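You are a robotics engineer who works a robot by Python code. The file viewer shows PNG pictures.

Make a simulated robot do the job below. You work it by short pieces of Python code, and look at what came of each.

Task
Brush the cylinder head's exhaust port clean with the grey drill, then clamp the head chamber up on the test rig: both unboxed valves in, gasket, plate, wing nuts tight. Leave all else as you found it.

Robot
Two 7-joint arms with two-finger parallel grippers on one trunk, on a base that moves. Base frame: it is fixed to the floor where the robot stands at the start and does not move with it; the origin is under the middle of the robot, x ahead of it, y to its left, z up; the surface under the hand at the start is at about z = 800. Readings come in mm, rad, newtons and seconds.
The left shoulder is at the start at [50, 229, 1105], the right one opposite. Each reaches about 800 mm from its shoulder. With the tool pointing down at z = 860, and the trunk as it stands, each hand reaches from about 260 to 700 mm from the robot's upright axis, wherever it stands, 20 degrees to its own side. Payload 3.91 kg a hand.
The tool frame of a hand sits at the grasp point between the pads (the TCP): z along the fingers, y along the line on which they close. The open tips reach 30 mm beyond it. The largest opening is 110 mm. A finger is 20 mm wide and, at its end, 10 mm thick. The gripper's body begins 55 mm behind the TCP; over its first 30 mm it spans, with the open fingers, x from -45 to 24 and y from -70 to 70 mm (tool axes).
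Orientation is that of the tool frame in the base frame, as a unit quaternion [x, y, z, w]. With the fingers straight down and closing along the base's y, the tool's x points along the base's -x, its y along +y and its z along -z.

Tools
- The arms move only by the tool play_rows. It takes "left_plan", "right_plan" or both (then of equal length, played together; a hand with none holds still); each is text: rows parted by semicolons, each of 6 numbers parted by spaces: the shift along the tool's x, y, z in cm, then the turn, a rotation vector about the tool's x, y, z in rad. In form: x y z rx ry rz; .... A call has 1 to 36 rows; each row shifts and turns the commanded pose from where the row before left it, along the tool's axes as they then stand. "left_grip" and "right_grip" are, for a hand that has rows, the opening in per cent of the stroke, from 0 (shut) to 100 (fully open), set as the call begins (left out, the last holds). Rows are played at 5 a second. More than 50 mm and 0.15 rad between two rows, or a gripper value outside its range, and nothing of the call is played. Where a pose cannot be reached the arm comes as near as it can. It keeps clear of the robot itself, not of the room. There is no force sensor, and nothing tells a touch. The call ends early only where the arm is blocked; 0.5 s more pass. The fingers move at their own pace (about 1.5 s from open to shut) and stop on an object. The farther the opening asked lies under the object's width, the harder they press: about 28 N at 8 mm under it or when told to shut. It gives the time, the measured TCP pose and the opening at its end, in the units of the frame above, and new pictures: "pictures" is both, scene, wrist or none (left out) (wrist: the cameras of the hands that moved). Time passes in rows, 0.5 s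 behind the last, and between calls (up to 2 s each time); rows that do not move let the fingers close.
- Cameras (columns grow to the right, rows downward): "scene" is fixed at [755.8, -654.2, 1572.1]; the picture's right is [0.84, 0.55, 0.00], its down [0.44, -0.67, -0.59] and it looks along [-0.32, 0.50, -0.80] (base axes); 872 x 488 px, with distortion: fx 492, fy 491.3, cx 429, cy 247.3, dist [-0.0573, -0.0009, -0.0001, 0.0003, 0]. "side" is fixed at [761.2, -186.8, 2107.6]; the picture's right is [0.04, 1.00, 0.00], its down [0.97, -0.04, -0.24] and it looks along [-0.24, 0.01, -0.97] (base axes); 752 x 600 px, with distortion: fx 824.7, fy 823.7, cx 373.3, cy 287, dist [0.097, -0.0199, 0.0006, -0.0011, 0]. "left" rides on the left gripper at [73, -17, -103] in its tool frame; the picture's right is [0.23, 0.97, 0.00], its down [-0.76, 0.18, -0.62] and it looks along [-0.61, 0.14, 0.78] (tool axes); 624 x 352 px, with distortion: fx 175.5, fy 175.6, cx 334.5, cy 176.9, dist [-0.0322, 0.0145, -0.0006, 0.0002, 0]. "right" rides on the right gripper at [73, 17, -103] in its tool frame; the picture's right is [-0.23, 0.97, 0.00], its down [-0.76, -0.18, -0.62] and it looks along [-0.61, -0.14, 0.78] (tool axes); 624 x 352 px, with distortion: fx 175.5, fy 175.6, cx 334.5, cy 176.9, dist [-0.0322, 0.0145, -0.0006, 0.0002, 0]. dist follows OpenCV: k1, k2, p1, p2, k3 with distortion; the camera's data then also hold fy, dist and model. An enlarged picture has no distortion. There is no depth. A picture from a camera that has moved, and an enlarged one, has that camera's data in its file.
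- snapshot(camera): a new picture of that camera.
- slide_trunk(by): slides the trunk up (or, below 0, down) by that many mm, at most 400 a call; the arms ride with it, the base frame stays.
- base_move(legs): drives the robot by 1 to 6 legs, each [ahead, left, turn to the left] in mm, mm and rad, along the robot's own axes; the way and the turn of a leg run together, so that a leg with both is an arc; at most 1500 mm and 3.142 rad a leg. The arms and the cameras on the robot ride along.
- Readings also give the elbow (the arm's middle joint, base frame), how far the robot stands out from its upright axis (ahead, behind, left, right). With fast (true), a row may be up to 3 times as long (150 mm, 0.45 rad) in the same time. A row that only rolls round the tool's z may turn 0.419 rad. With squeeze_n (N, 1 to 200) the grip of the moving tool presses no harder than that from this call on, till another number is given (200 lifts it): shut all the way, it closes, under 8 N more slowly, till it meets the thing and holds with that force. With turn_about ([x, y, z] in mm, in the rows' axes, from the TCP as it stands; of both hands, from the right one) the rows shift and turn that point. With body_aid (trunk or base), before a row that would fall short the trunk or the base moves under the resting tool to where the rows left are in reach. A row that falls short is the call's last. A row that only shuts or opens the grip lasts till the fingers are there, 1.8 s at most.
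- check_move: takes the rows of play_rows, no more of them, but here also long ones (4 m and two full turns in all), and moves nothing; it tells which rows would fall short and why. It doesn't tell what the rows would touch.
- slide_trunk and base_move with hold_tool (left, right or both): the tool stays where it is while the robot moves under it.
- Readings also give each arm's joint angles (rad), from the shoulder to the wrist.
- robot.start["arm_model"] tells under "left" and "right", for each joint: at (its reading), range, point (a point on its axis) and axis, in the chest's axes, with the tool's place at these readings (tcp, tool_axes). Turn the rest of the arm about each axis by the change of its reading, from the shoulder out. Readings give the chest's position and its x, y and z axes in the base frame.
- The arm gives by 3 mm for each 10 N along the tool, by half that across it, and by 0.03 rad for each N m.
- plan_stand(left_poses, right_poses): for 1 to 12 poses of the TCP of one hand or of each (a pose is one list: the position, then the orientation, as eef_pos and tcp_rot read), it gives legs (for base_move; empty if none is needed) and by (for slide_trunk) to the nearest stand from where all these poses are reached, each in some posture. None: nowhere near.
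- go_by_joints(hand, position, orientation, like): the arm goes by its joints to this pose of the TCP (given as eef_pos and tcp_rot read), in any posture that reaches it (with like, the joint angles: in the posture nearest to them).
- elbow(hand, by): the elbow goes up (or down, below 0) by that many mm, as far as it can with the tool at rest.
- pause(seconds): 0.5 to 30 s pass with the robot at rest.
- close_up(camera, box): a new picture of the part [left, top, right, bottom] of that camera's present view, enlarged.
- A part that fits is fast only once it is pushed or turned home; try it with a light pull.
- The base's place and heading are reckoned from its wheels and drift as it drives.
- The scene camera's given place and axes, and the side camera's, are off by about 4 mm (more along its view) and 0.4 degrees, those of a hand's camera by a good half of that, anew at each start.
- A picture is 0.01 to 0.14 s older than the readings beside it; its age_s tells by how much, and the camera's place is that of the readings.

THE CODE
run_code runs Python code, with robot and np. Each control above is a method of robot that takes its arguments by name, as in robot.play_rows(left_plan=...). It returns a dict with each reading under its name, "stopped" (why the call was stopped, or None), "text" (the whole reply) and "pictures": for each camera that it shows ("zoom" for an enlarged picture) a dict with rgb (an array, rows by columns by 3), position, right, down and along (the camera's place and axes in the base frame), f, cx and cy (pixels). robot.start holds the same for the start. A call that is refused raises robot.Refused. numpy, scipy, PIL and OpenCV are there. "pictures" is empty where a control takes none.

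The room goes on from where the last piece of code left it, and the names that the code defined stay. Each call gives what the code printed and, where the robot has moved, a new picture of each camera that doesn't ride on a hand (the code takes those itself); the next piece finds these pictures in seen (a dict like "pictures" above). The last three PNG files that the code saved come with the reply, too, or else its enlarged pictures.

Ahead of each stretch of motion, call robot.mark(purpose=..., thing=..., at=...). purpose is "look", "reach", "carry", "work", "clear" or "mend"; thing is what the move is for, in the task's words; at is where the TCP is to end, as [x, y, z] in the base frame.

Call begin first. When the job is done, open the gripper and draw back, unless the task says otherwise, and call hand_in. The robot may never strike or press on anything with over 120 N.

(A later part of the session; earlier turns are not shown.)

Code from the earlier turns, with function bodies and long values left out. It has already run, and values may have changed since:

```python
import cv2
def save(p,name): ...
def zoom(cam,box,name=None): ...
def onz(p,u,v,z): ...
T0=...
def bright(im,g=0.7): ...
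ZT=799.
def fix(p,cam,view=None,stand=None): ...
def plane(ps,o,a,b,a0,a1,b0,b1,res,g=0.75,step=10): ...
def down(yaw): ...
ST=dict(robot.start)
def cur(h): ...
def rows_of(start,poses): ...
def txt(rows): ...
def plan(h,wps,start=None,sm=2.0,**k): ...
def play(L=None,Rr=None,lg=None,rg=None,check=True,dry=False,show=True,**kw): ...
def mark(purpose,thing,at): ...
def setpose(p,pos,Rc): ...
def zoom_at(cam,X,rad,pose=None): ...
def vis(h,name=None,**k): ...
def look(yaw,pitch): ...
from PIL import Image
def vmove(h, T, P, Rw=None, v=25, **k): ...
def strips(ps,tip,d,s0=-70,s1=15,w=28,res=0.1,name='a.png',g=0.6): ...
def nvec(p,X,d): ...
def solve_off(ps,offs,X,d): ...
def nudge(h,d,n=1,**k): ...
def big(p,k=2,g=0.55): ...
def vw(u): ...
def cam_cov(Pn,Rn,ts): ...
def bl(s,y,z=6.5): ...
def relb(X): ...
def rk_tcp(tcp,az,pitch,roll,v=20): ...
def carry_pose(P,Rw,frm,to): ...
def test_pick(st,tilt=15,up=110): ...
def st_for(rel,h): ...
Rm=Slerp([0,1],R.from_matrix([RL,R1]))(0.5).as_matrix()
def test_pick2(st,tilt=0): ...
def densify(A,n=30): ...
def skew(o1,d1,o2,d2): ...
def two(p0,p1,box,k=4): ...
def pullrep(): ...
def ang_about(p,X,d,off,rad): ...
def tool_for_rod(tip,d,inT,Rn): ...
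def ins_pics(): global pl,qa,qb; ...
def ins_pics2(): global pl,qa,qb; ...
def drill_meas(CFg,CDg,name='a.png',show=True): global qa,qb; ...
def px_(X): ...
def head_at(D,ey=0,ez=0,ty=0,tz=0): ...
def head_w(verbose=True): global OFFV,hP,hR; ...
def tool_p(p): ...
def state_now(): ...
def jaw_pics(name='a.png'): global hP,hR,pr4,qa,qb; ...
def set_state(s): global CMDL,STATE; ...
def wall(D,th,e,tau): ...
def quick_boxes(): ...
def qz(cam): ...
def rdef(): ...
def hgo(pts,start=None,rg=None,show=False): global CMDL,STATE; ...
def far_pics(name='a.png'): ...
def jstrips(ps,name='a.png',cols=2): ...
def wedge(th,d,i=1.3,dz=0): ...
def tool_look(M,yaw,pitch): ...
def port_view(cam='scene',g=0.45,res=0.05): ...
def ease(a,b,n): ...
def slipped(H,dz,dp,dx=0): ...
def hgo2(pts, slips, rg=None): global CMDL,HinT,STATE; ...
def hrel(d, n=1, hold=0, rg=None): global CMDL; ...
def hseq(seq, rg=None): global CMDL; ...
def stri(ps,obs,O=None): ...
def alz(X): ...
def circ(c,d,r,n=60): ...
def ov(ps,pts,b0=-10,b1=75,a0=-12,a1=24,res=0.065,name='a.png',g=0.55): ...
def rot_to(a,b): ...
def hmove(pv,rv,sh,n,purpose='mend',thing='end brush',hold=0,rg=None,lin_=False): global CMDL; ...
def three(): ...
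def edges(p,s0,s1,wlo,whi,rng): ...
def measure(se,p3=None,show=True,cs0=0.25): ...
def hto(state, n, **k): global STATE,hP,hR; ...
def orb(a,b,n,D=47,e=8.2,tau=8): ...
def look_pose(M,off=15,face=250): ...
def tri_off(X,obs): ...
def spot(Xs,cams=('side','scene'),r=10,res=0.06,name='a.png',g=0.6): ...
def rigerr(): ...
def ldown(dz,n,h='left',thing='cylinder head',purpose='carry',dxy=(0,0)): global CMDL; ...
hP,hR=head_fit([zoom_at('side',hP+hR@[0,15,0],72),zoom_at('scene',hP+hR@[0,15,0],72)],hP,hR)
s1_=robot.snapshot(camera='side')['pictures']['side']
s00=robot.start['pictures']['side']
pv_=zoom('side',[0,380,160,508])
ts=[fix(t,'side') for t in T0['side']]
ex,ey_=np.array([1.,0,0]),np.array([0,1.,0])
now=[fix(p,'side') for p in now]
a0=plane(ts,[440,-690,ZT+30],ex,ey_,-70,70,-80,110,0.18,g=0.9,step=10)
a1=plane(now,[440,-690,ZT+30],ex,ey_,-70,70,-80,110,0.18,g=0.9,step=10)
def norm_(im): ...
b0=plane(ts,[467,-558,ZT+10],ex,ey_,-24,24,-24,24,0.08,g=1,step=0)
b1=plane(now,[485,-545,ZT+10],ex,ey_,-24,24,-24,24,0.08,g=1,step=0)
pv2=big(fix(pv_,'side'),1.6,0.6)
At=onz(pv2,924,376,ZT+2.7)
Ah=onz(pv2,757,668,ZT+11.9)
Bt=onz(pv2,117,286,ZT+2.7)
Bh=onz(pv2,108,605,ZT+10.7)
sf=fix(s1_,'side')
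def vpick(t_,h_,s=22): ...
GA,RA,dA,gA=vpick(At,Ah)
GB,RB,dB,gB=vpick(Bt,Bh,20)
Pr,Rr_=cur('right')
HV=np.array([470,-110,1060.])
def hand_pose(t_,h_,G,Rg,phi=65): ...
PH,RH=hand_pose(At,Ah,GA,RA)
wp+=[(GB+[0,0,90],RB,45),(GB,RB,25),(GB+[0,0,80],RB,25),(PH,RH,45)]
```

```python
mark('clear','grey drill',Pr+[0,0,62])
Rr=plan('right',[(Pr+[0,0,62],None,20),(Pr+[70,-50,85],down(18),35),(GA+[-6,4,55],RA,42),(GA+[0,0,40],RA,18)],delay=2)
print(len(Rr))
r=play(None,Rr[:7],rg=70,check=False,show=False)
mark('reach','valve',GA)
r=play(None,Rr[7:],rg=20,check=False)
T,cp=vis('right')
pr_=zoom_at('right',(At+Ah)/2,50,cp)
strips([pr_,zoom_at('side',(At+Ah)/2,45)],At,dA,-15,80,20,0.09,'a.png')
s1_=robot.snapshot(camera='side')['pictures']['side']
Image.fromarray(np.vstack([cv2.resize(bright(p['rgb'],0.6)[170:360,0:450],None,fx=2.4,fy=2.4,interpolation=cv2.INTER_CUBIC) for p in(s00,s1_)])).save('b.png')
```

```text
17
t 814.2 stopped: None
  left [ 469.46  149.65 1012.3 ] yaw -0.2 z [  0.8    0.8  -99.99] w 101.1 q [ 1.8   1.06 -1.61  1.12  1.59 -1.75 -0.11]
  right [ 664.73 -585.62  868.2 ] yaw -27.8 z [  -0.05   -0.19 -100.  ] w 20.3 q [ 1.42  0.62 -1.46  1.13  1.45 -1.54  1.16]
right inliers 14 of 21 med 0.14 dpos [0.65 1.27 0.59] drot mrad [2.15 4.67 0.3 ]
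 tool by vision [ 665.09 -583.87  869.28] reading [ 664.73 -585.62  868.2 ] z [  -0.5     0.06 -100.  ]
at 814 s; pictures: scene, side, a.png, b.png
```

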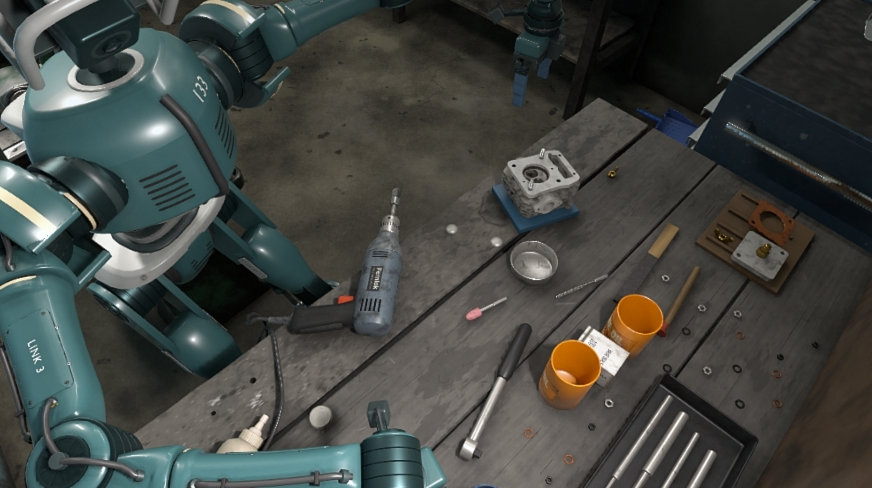

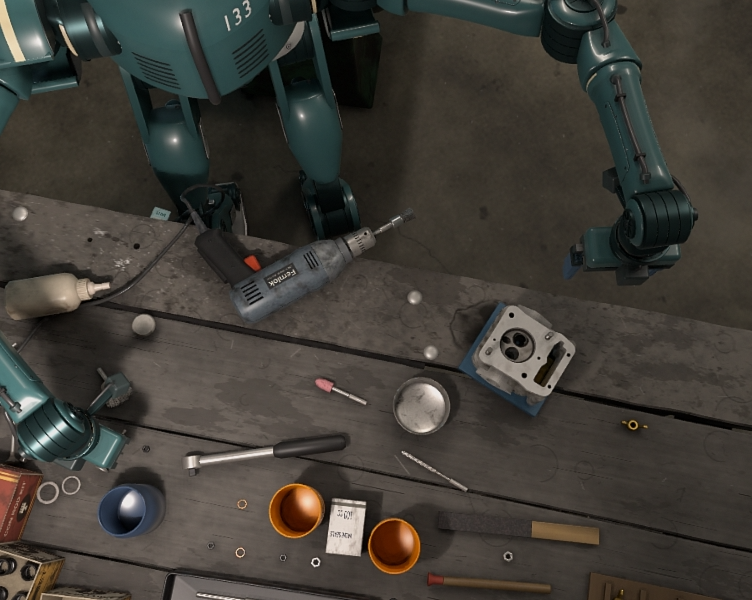

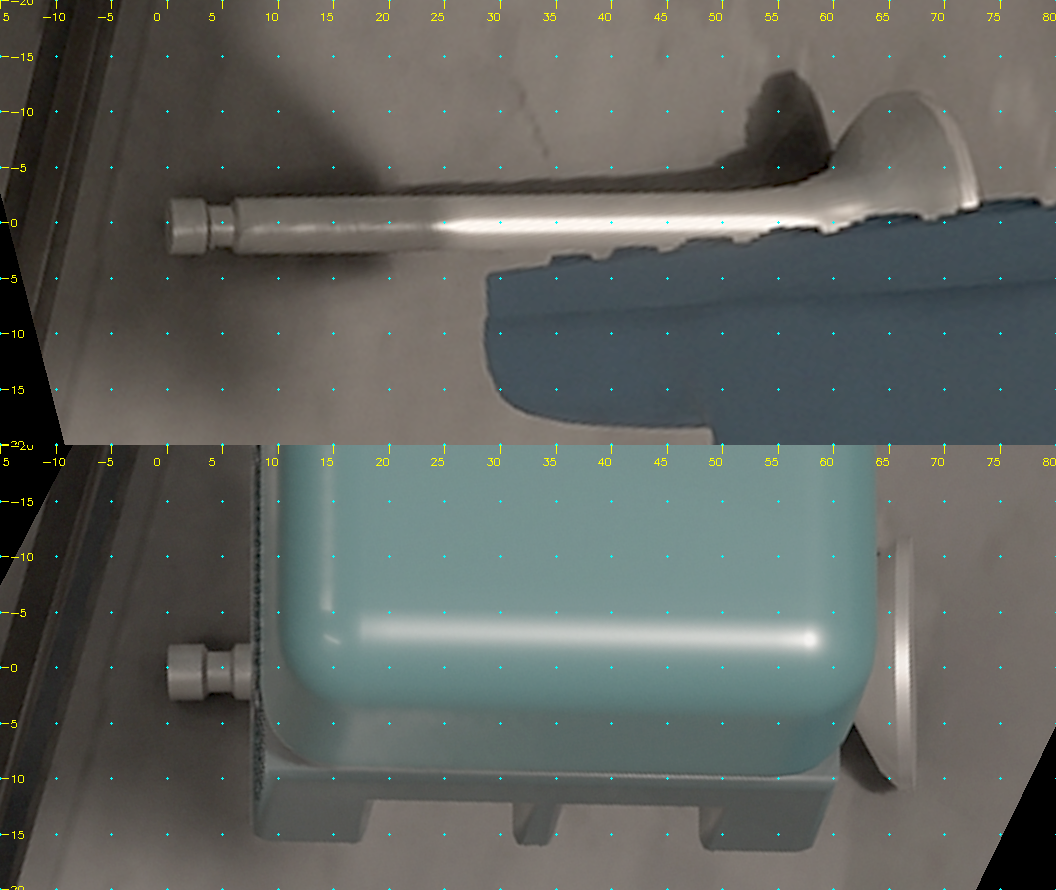

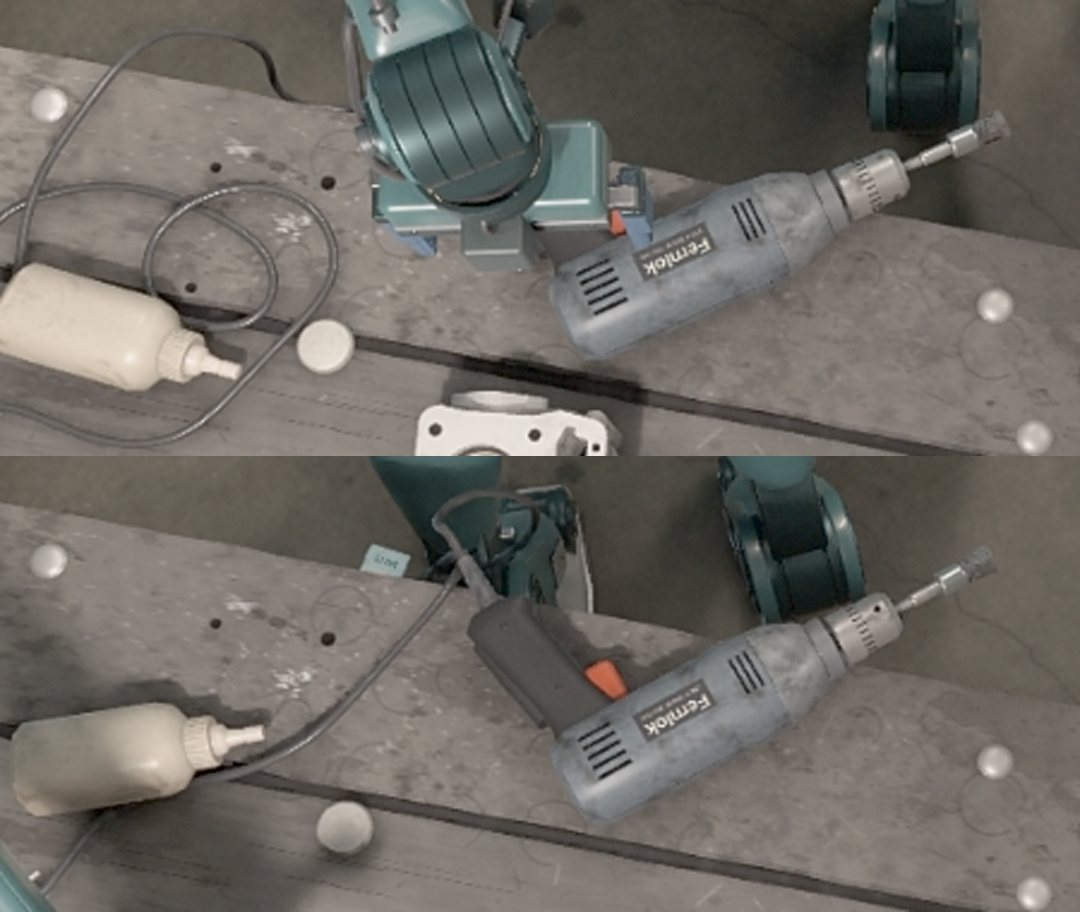

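```python
mark('reach','valve',GA)
r=play(None,vmove('right',T,GA+[0,0,0.3],RA,v=12,sm=1.5),check=False)
T,cp=vis('right')
pr_=zoom_at('right',At+dA*25,40,cp)
r=play(None,[np.zeros(6)],rg=0,check=False,squeeze_n=200)
pr2=zoom_at('right',At+dA*25,40,cp)
strips([pr_,pr2],At,dA,-15,70,20,0.09,'a.png')
```

```text
t 815.5 stopped: None
  left [ 469.46  149.65 1012.3 ] yaw -0.2 z [  0.8    0.8  -99.99] w 101.1 q [ 1.8   1.06 -1.61  1.12  1.59 -1.75 -0.11]
  right [ 665.78 -581.31  830.  ] yaw -26.8 z [   0.21   -0.87 -100.  ] w 20.3 q [ 1.36  0.59 -1.47  1.09  1.41 -1.48  1.14]
right inliers 15 of 19 med 0.15 dpos [-1.02  1.95 -0.43] drot mrad [ 1.35 -1.52  1.13]
 tool by vision [ 665.76 -579.43  831.72] reading [ 665.78 -581.31  830.  ] z [  0.45  -1.01 -99.99]
t 816.3 stopped: None
  left [ 469.46  149.65 1012.3 ] yaw -0.2 z [  0.8    0.8  -99.99] w 101.1 q [ 1.8   1.06 -1.61  1.12  1.59 -1.75 -0.11]
  right [ 665.68 -581.31  830.1 ] yaw -26.9 z [  0.4   -0.92 -99.99] w 3.5 q [ 1.36  0.59 -1.47  1.09  1.41 -1.48  1.14]
at 816 s; pictures: scene, side, a.png
```

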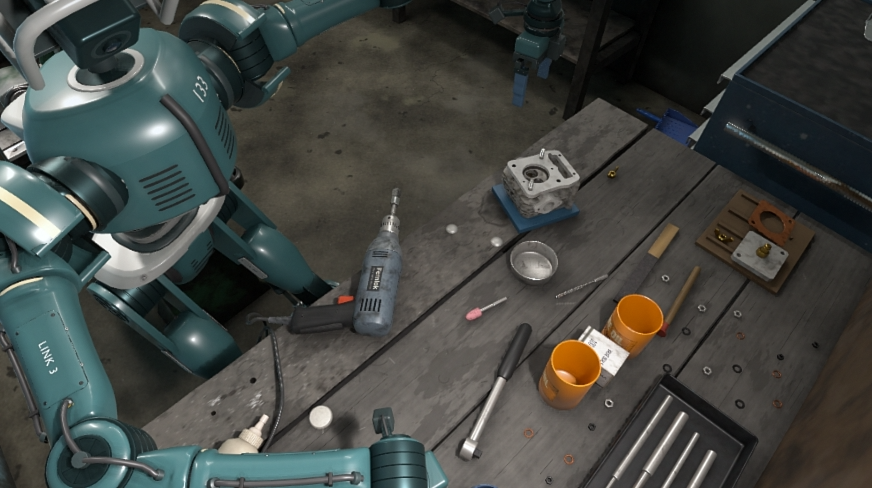

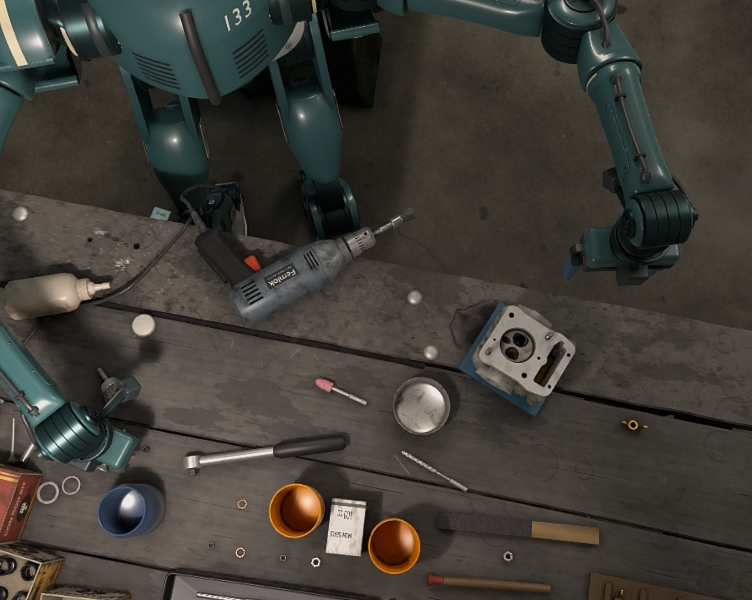

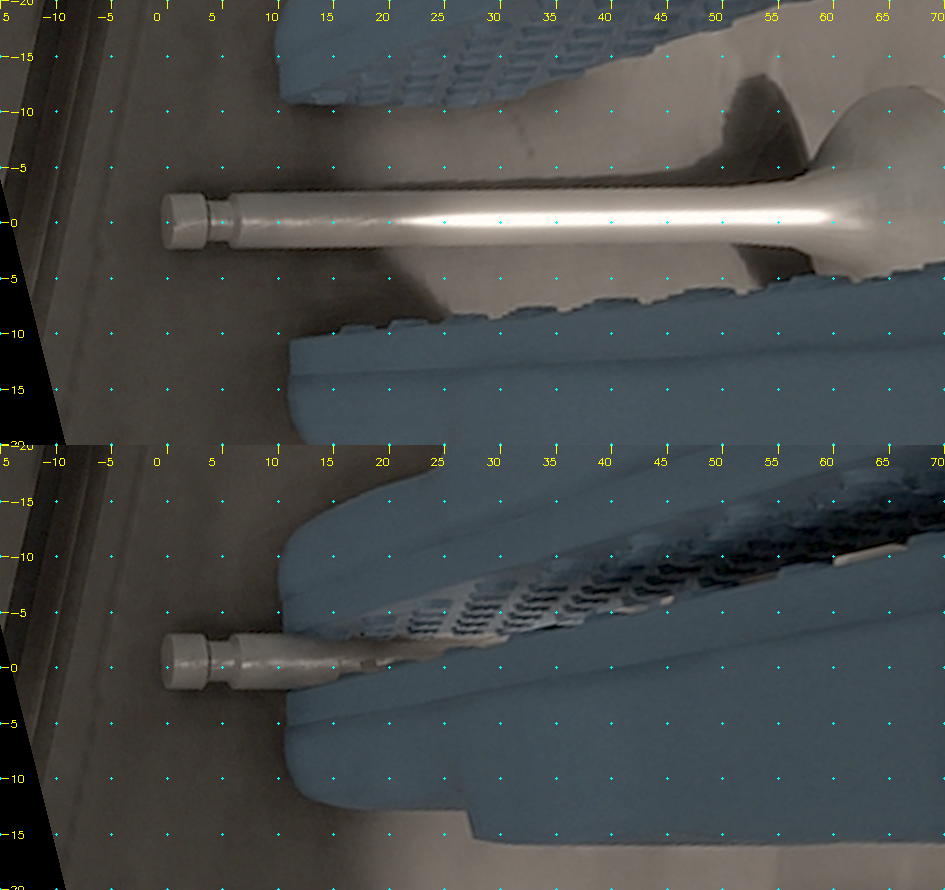

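```python
VL=67.3
inA=(T[1].T@(At+dA*VL-T[0]),T[1].T@dA)
PH,RH=tool_for_rod(HV,np.array([0,0,1.]),inA,look(65,82))
P0,R0=cur('right')
Rr=plan('right',[(P0+[0,0,25],None,12),(P0+[-25,30,110],None,35),(PH+[0,-20,-10],RH,42),(PH,RH,15)],w=0.14)
RLv=down(0)
L=plan('left',[(np.array([480,60,1100.]),RLv,30),(HV+[0,0,25+42],RLv,25)],delay=len(Rr)-16)
print(len(Rr),len(L))
mark('carry','valve',PH)
r=play(L,Rr,lg=38)
def vpics(X,hand='left',rad=45,cp=None):
    return [zoom_at('side',X,rad),zoom_at('scene',X,rad),zoom_at(hand,X,rad,cp)]
pv3=vpics(HV-[0,0,28])
Z=np.array([0,0,1.])
Image.fromarray(np.vstack([plane([p],HV,nvec(p,HV,Z),Z,-20,20,-80,35,0.11,g=0.6,step=5) for p in pv3])).save('a.png')
```

```text
23 21
t 821.4 stopped: None
  left [ 472.59 -110.23 1126.3 ] yaw 0.4 z [   0.    -0.4 -100. ] w 38.3 q [ 2.06  0.76 -1.62  1.52  1.93 -1.87  0.65]
  right [ 459.1  -137.19 1021.6 ] yaw 65.1 z [ 41.78  89.95 -12.78] w 3.5 q [ 1.34  0.12 -1.55  1.77  0.02 -0.7   1.36]
at 821 s; pictures: scene, side, a.png
```

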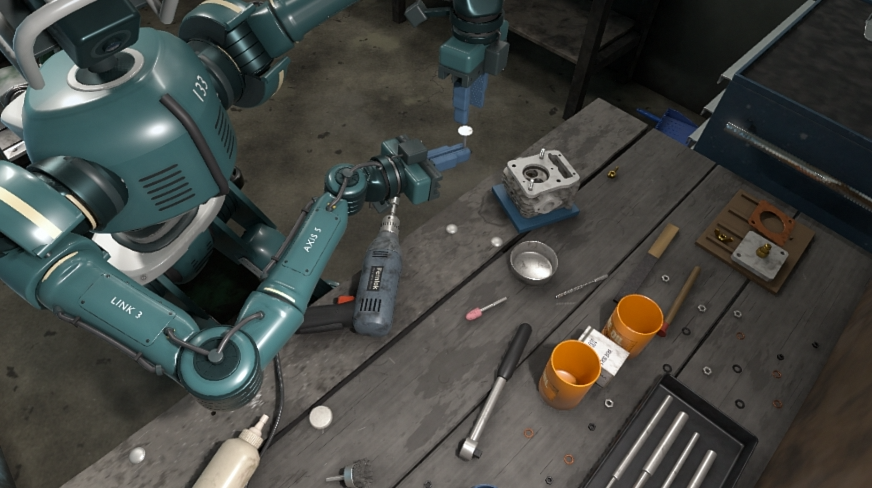

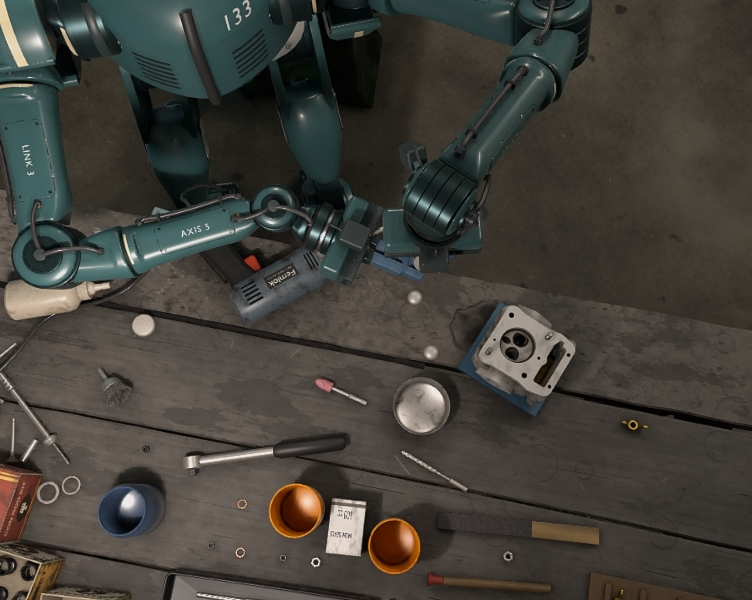

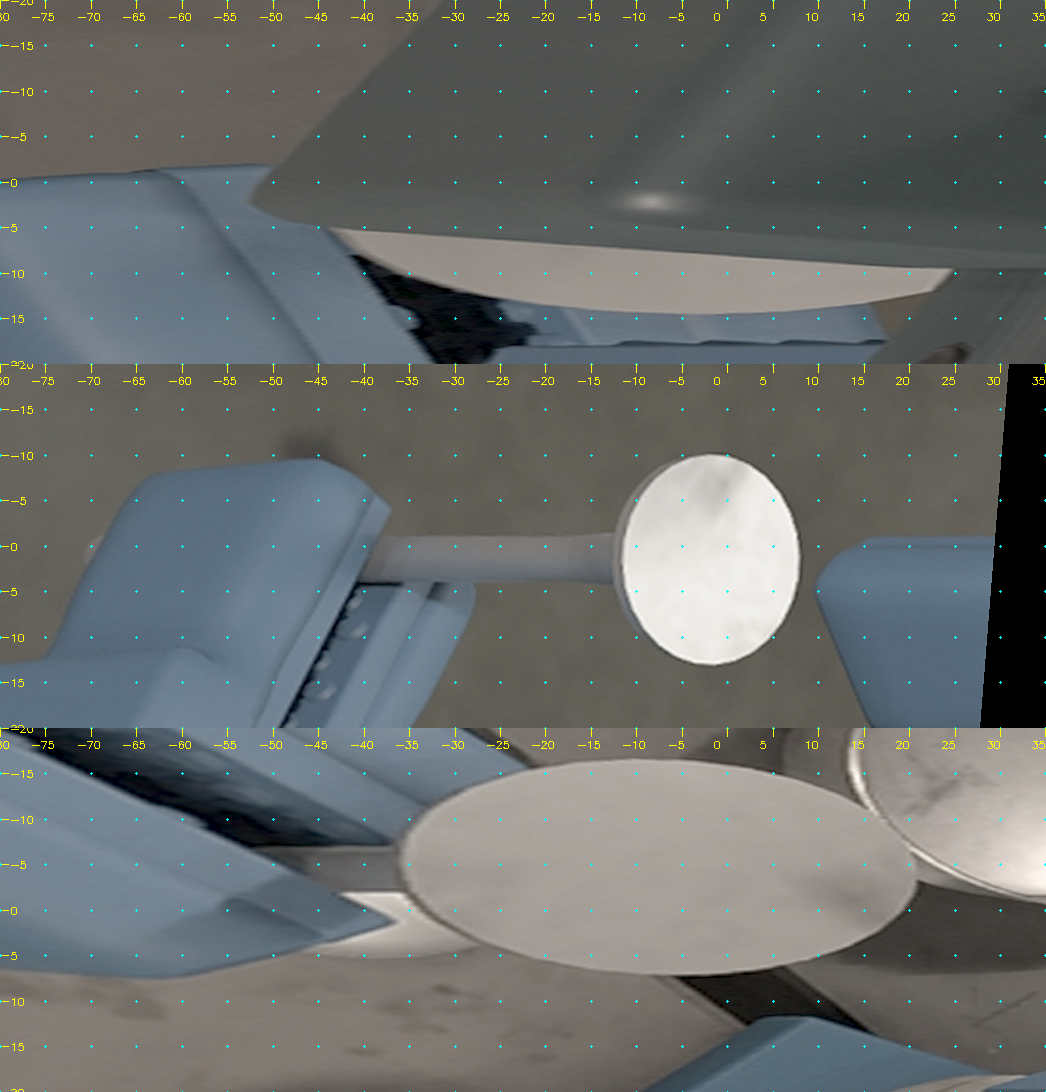

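```python
from scipy.optimize import minimize
from scipy.ndimage import map_coordinates
def disc(p,X,r,rng=7,dr=0.8,sign=0,arc=None,nrm=None,res=0.05,show=None):
    X=np.array(X,float);e1=np.array([1.,0,0]);e2=np.array([0,1.,0])
    if nrm is not None: e2=np.cross(nrm,e1);e2/=np.linalg.norm(e2);e1=np.cross(e2,nrm)
    W=r+rng+dr+1;im=plane([p],X,e1,e2,-W,W,-W,W,res,g=0.7,step=0);g=cv2.GaussianBlur(im.astype(np.float32),(0,0),0.12/res)
    th=np.linspace(0,2*np.pi,120,endpoint=False) if arc is None else np.radians(np.linspace(*arc,90));c,s=np.cos(th),np.sin(th)
    def sc(x,d=0.2):
        f=lambda rr:np.stack([map_coordinates(g[...,k],[(x[0]+rr*c+W)/res,(x[1]+rr*s+W)/res],order=1) for k in range(3)],1)
        df=f(x[2]-d)-f(x[2]+d);v=np.linalg.norm(df,axis=1) if sign==0 else np.maximum(0,sign*df.mean(1));return -np.sqrt(np.minimum(v,60)).mean()
    best=min(((sc((a,b,r),0.5),a,b) for a in np.arange(-rng,rng+.01,0.5) for b in np.arange(-rng,rng+.01,0.5)))
    x=min((minimize(lambda x:sc(x)+100*max(0,abs(x[2]-r)-dr),[best[1],best[2],r+k],method='Nelder-Mead',options=dict(initial_simplex=np.array([best[1],best[2],r+k])+np.vstack([np.zeros(3),0.3*np.eye(3)]),xatol=0.01,fatol=1e-3)) for k in(-dr/2,0,dr/2)),key=lambda s:s.fun).x
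    if show is not None:
        im=im.copy();[cv2.circle(im,(int((x[1]+x[2]*b+W)/res),int((x[0]+x[2]*a+W)/res)),1,(255,0,0),-1) for a,b in zip(c[::2],s[::2])];show.append(im)
    return X+e1*x[0]+e2*x[1],x[2]
def rays(obs):
    A=np.zeros((3,3));B=np.zeros(3);Ms=[]
    for c,Y in obs: d=(Y-c)/np.linalg.norm(Y-c);M=np.eye(3)-np.outer(d,d);A+=M;B+=M@Y;Ms.append((M,Y))
    x=np.linalg.solve(A,B);return x,[round(float(np.linalg.norm(M@(x-Y))),2) for M,Y in Ms]
def disc3(ps,X,r,name='a.png',**k):
    sh=[];o=[disc(p,X,r,show=sh,**k) for p in ps];x,e=rays([(p['position'],c) for p,(c,rr) in zip(ps,o)])
    print('disc',x.round(2),'resid',e,'radii',[round(rr*np.linalg.norm(x-p['position'])/np.linalg.norm(c-p['position']),2) for p,(c,rr) in zip(ps,o)])
    if name: Image.fromarray(np.hstack([cv2.resize(s,(500,500),interpolation=cv2.INTER_AREA) for s in sh])).save(name)
    return x
TL,cp=vis('left')
ps=[zoom_at('scene',HV,35),zoom_at('left',HV,35,cp)]
VF=disc3(ps,HV+[0,-3,0],11.55)
print('in left tool',TL[1].T@(VF-TL[0]))
```

```text
left inliers 192 of 209 med 0.10 dpos [-0.1   1.82  0.96] drot mrad [0.04 0.22 1.63]
 tool by vision [ 471.25 -110.44 1126.19] reading [ 472.59 -110.23 1126.3 ] z [   0.04   -0.56 -100.  ]
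disc [ 469.85 -112.77 1060.52] resid [0.17, 0.17] radii [np.float64(11.54), np.float64(11.41)]
in left tool [ 1.44 -1.96 65.68]
at 821 s; pictures: a.png
```

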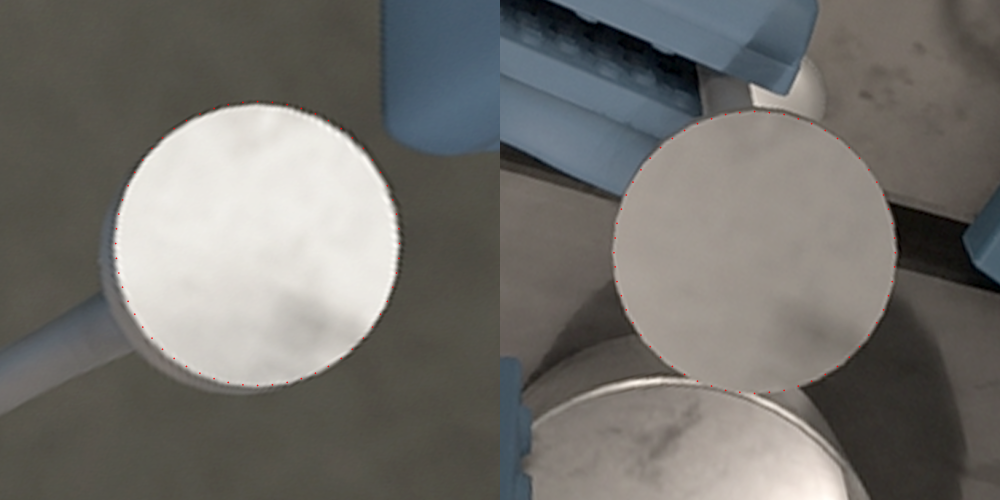

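```python
GL=VF+[0,0,24.5]
mark('reach','valve',GL)
r=play(vmove('left',TL,GL,RLv,v=13,sm=1.5),check=False,show=False)
TL,cp=vis('left')
ps=[zoom_at('scene',VF,35),zoom_at('left',VF,35,cp)]
VF=disc3(ps,VF,11.5,rng=3)
e=TL[1].T@(VF-TL[0]);print('in left tool',e)
if abs(e[1])<2 and abs(e[0])<3 and 22<e[2]<27:
    r=play([np.zeros(6)],lg=0,check=False,squeeze_n=16)
pv3=[zoom_at('scene',VF-Z*28,45),zoom_at('left',VF-Z*20,40,cp)]
Image.fromarray(np.vstack([plane([p],VF,nvec(p,VF,Z),Z,-22,22,-75,35,0.1,g=0.6,step=5) for p in pv3])).save('b.png')
```

```text
left inliers 149 of 170 med 0.07 dpos [-0.29  0.88  0.68] drot mrad [-0.7   1.27 -0.38]
 tool by vision [ 469.71 -111.88 1086.  ] reading [ 469.92 -113.16 1085.7 ] z [  -0.45    0.28 -100.  ]
disc [ 470.03 -112.91 1060.59] resid [0.04, 0.04] radii [np.float64(11.22), np.float64(11.52)]
in left tool [-0.44 -1.09 25.41]
t 824.2 stopped: None
  left [ 471.22 -112.84 1085.  ] yaw -0.1 z [  -0.6    0.2 -100. ] w 21.8 q [ 2.02  0.79 -1.66  1.6   1.9  -1.79  0.67]
  right [ 459.   -137.09 1021.5 ] yaw 65.1 z [ 41.76  89.9  -13.16] w 3.5 q [ 1.34  0.12 -1.55  1.77  0.03 -0.7   1.35]
at 824 s; pictures: scene, side, a.png, b.png
```

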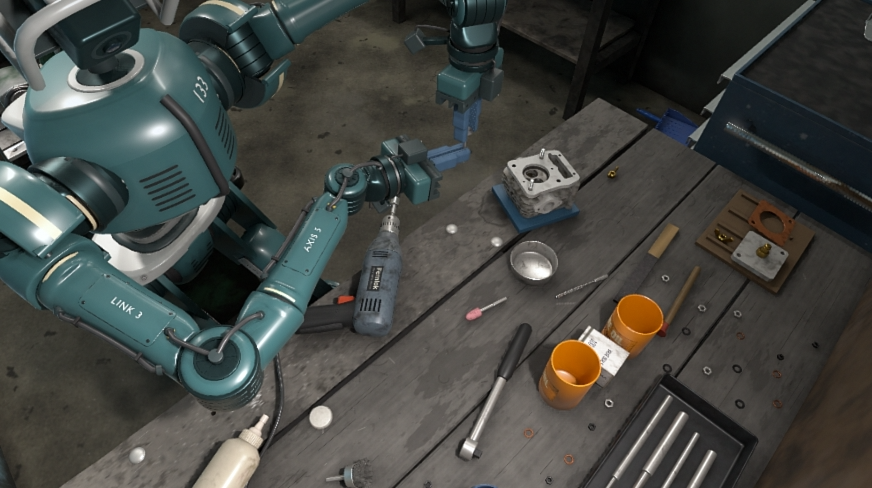

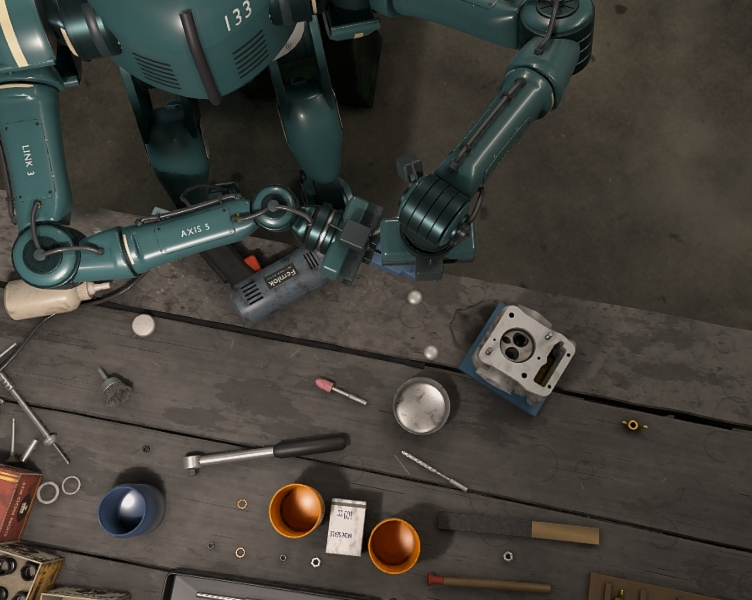

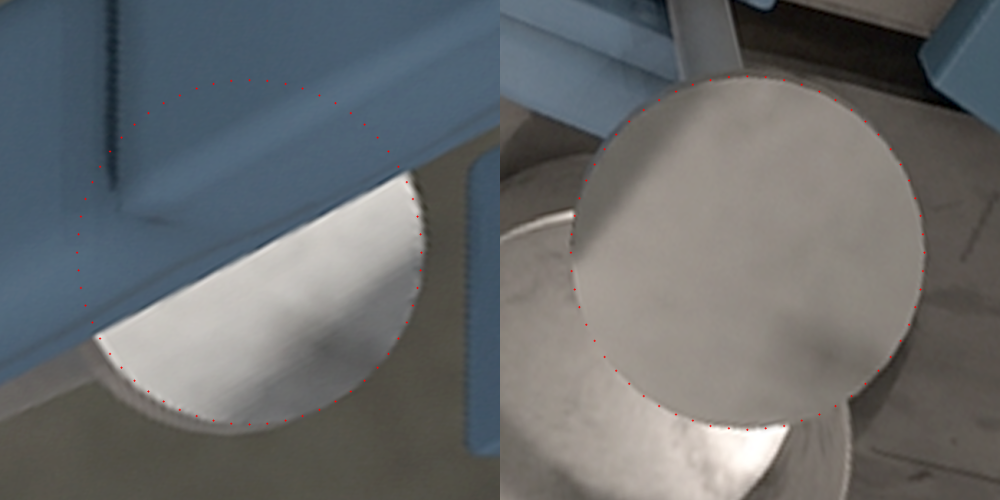

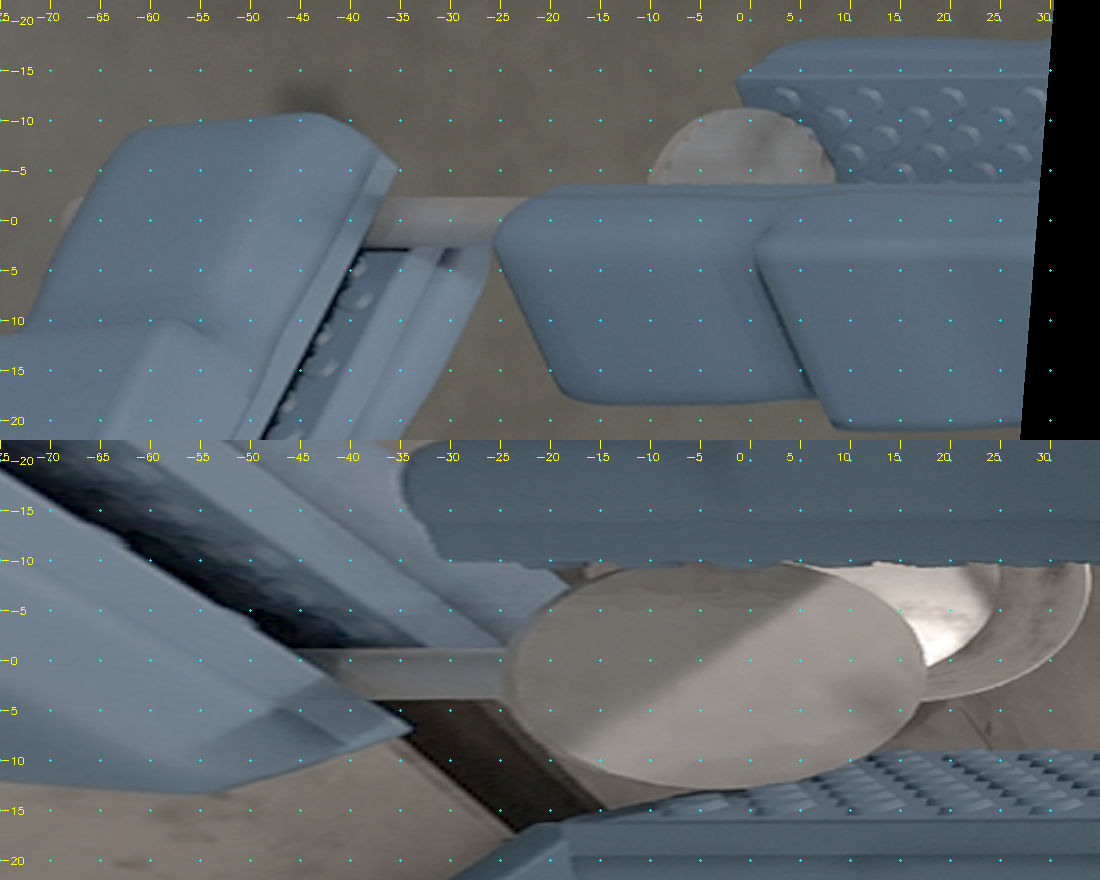

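```python
GI=hP+hR@[-12.6,0,0];GX=hP+hR@[13.3,0,0]
P0,R0=cur('right')
Rr=plan('right',[(P0-R0[:,2]*35,None,15),(P0-R0[:,2]*60+[30,-60,0],look(50,65),35),(GB+[-25,40,150],down(10),45),(GB+[0,0,70],RB,35),(GB+[0,0,45],RB,15)],delay=2,w=0.14)
PL=np.array([GI[0],GI[1],hP[2]+4+VL+25.4])
L=plan('left',[(PL+[-20,-34,55],RLv,25),(PL+[0,0,22],RLv,18),(PL,RLv,12)],start=TL,delay=7)
print(len(Rr),len(L))
mark('carry','valve',PL)
r=play(L,Rr,rg=18)
TL,cp=vis('left')
def valve_pics(G,name='a.png'):
    global pv3
    X=np.array([G[0],G[1],TL[0][2]-25.4]);pv3=[zoom_at('scene',X-Z*45,55),zoom_at('left',X-Z*40,38,cp)]
    Image.fromarray(np.vstack([plane([p],X,nvec(p,X,Z),Z,-16,16,-110,10,0.1,g=0.6,step=5) for p in pv3])).save(name);return X
X=valve_pics(GI)
TR_,cpr=vis('right')
pr_=zoom_at('right',(Bt+Bh)/2,70,cpr);save(big(pr_,2,0.55),'b.png')
```

```text
25 20
t 830.3 stopped: None
  left [547.33  40.75 990.9 ] yaw 0.1 z [   0.2    0.2 -100. ] w 21.8 q [ 1.81  0.79 -1.76  1.08  1.73 -1.63  0.12]
  right [ 642.75 -733.09  870.6 ] yaw 5.1 z [  -0.19   -0.21 -100.  ] w 18.9 q [ 1.53  0.96 -1.66  1.24  1.58 -1.45  0.36]
left inliers 147 of 160 med 0.12 dpos [-0.5   0.59  0.34] drot mrad [0.43 0.84 0.1 ]
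 tool by vision [546.43  40.02 990.38] reading [547.33  40.75 990.9 ] z [   0.3     0.11 -100.  ]
right inliers 6 of 11 med 0.09 dpos [ 1.46 -0.16  0.38] drot mrad [ 9.54 17.47 -0.6 ]
 tool by vision [ 643.97 -732.49  871.07] reading [ 642.75 -733.09  870.6 ] z [ -1.67   0.82 -99.98]
at 830 s; pictures: scene, side, a.png, b.png
```

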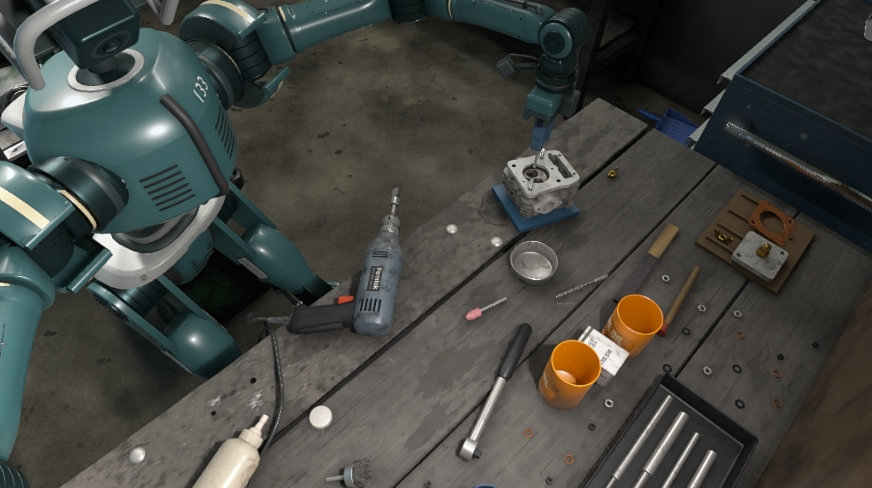

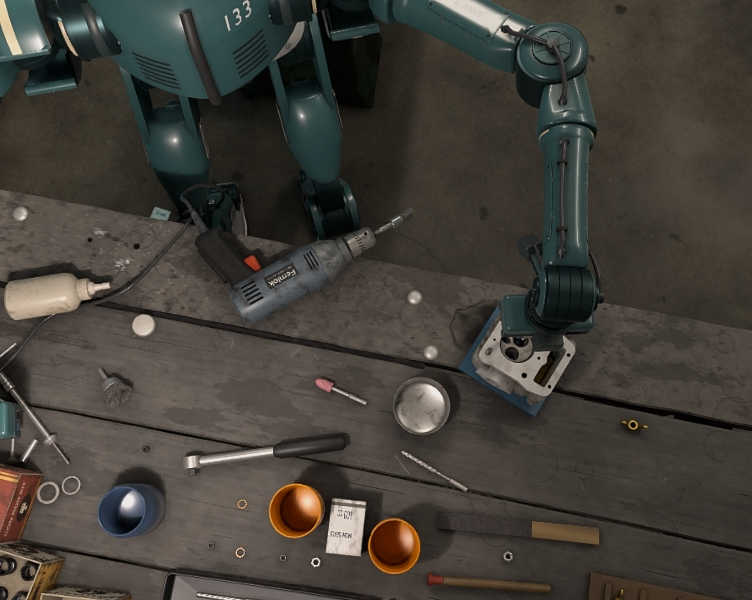

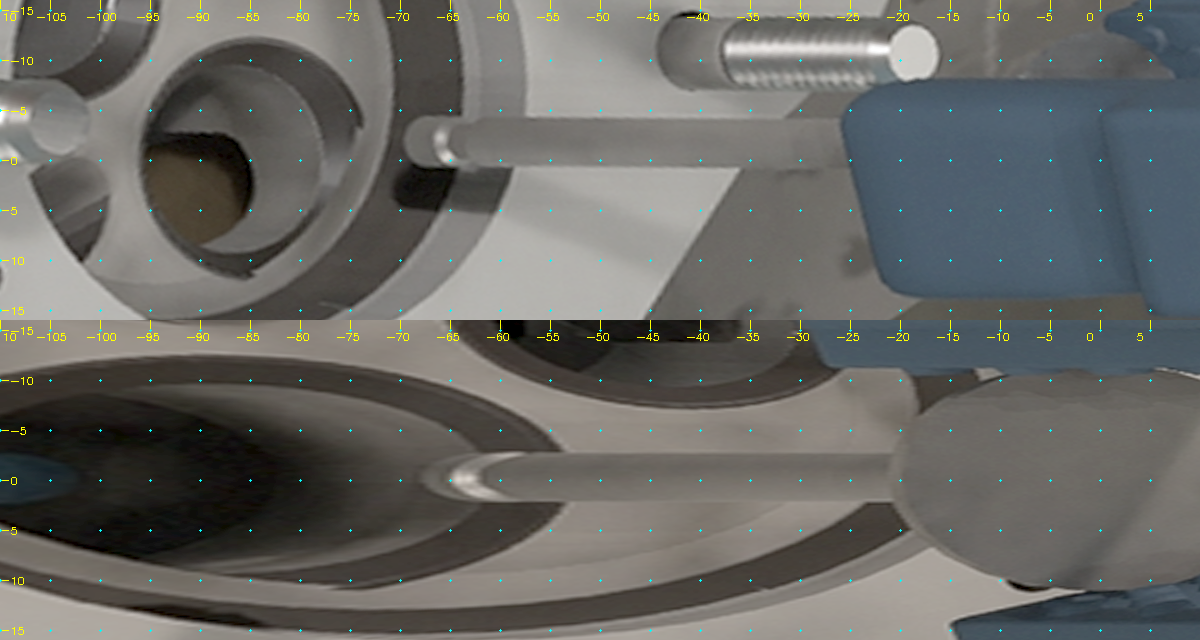

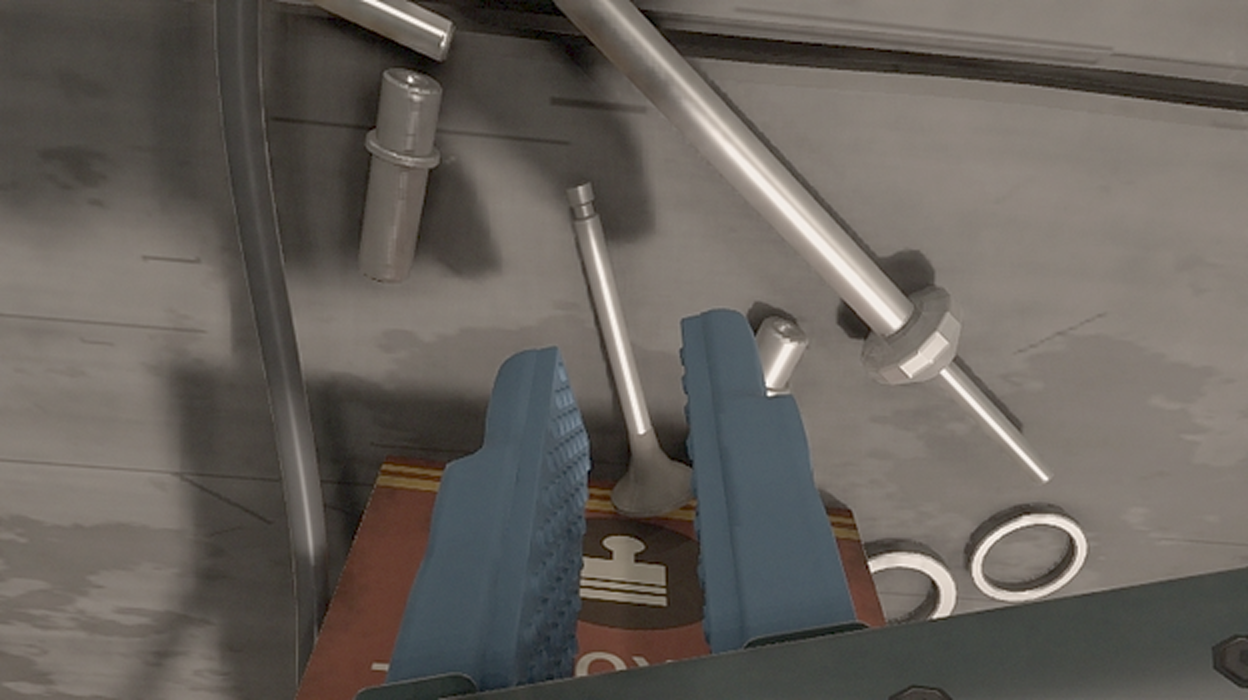

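```python
off=solve_off(pv3,[-1.75,0.2],X,Z);print('stem-guide',off)
Tq=cur('right');qr=fix(robot.snapshot(camera='right')['pictures']['right'],'right');prr=big(setpose(pr_,qr['position'],Rm(qr)),2,0.55)
Bt2=onz(prr,580,190,ZT+2.7);Bm2=onz(prr,641,435,ZT+8.3);print(Bt2,Bm2,Bt,Bt+dB*np.linalg.norm(Bm2-Bt2))
dB2=(Bm2-Bt2)/np.linalg.norm(Bm2-Bt2);G2=Bt2+dB2*20;GB2=np.array([G2[0],G2[1],ZT+30.5]);RB2=down(np.degrees(np.arctan2(dB2[1],dB2[0])));print(GB2,Tq[0])
L=plan('left',[(TL[0]-off+[0,0,-20],RLv,12),(TL[0]-off+[0,0,-38],RLv,10)],start=TL,sm=1.5)
Rr=plan('right',[(GB2+[0,0,20],RB2,12),(GB2,RB2,10)],sm=1.5)
mark('carry','valve',TL[0]-off+[0,0,-72])
r=play(L,Rr,check=False)
TL,cp=vis('left');X=valve_pics(GI)
qr=fix(robot.snapshot(camera='right')['pictures']['right'],'right');pr_=zoom_at('right',Bt2+dB2*25,40);strips([pr_],Bt2,dB2,-15,70,20,0.09,'b.png')
```

```text
stem-guide [1.65 0.59 0.  ]
[ 624.7  -740.53  801.69] [ 675.89 -736.23  807.29] [ 621.85 -738.48  801.69] [ 672.96 -734.09  807.92]
[ 644.52 -738.87  829.49] [ 642.75 -733.09  870.6 ]
t 831.8 stopped: None
  left [542.84  40.2  953.  ] yaw 0.1 z [   0.4    0.2 -100. ] w 21.8 q [ 1.74  0.81 -1.76  1.13  1.7  -1.56  0.14]
  right [ 645.43 -739.96  830.3 ] yaw 4.8 z [   0.79    0.24 -100.  ] w 18.9 q [ 1.44  0.94 -1.65  1.19  1.57 -1.36  0.33]
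left inliers 117 of 126 med 0.08 dpos [-1.23 -0.33  0.5 ] drot mrad [ 0.54 -1.29  0.68]
 tool by vision [543.24  39.88 952.18] reading [542.84  40.2  953.  ] z [   0.36    0.13 -100.  ]
at 832 s; pictures: scene, side, a.png, b.png
```

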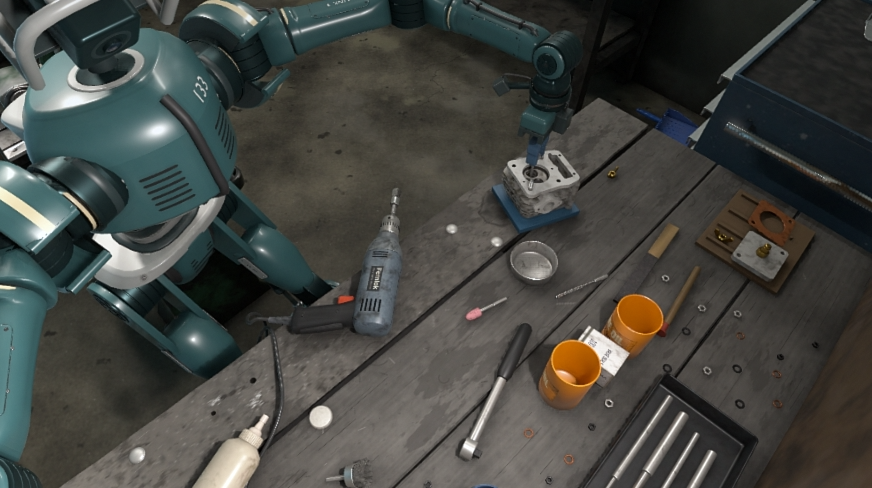

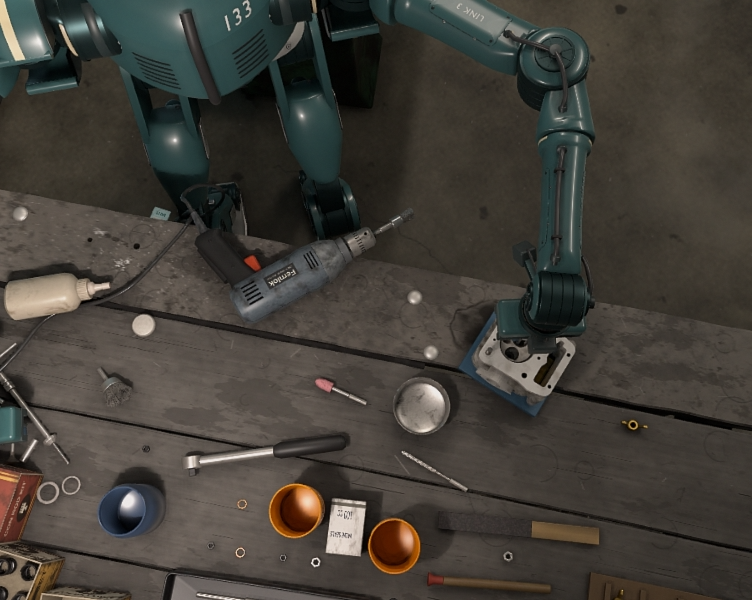

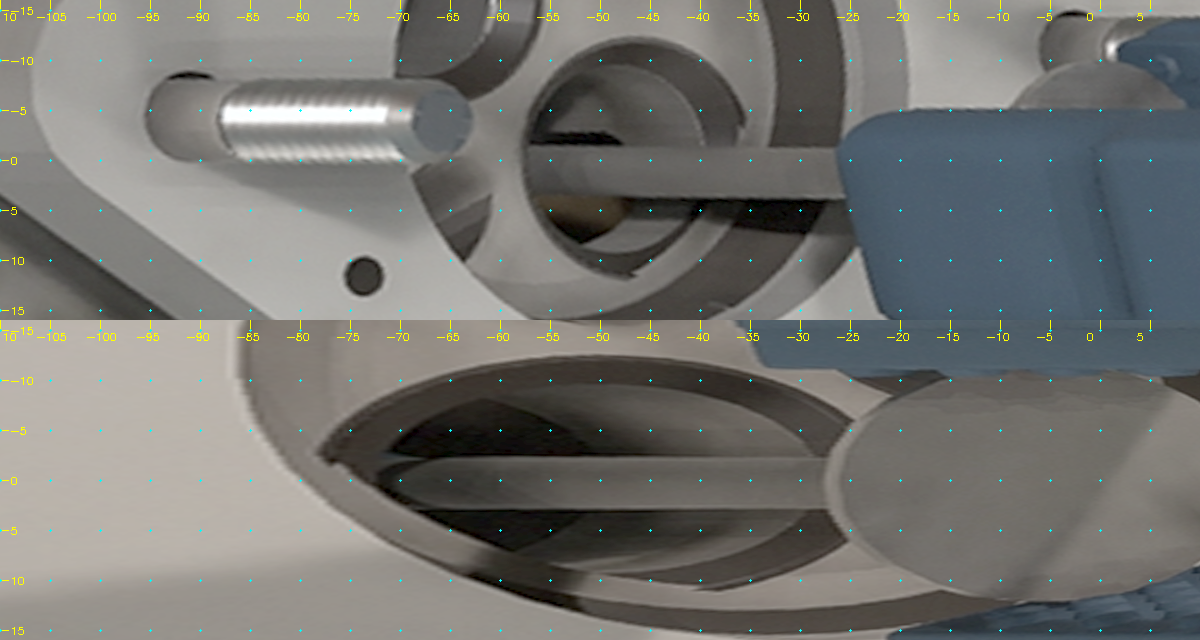

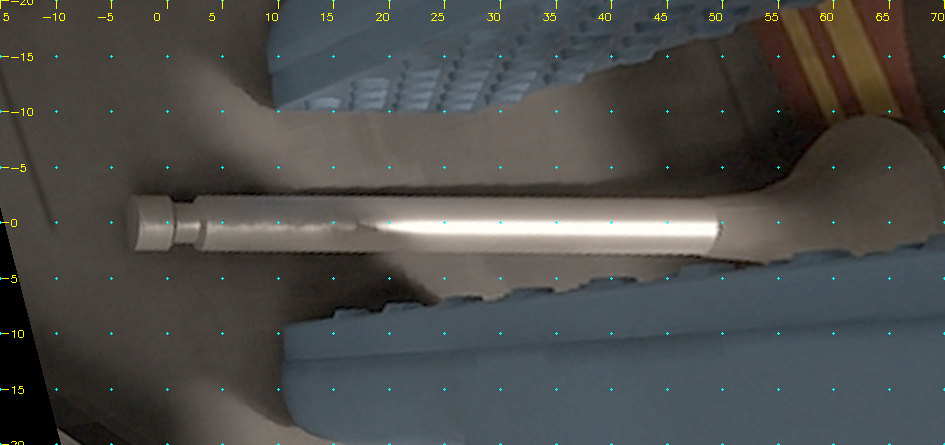

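```python
off=solve_off(pv3,[1.3,0.7],X,Z);print('stem-guide',off)
r=play(None,[np.zeros(6)],rg=0,check=False,squeeze_n=200,show=False)
Tq=cur('right');inB=(Tq[1].T@(Bt2+dB2*(VL-3)-Tq[0]),Tq[1].T@dB2);print(ST['right_gripper_width'],inB)
nudge('left',-off+[0,0,-2.0],2,show=False)
TL,cp=vis('left');X=valve_pics(GI)
```

```text
stem-guide [-1.48  0.39  0.  ]
3.6 (array([-43.15,   1.23,  21.99]), array([-0.99,  0.  , -0.1 ]))
left inliers 113 of 125 med 0.07 dpos [-0.43  0.17  1.32] drot mrad [-0.63 -0.17  0.18]
 tool by vision [544.12  39.59 949.87] reading [545.13  40.93 949.8 ] z [   0.32    0.13 -100.  ]
at 833 s; pictures: scene, side, a.png
```

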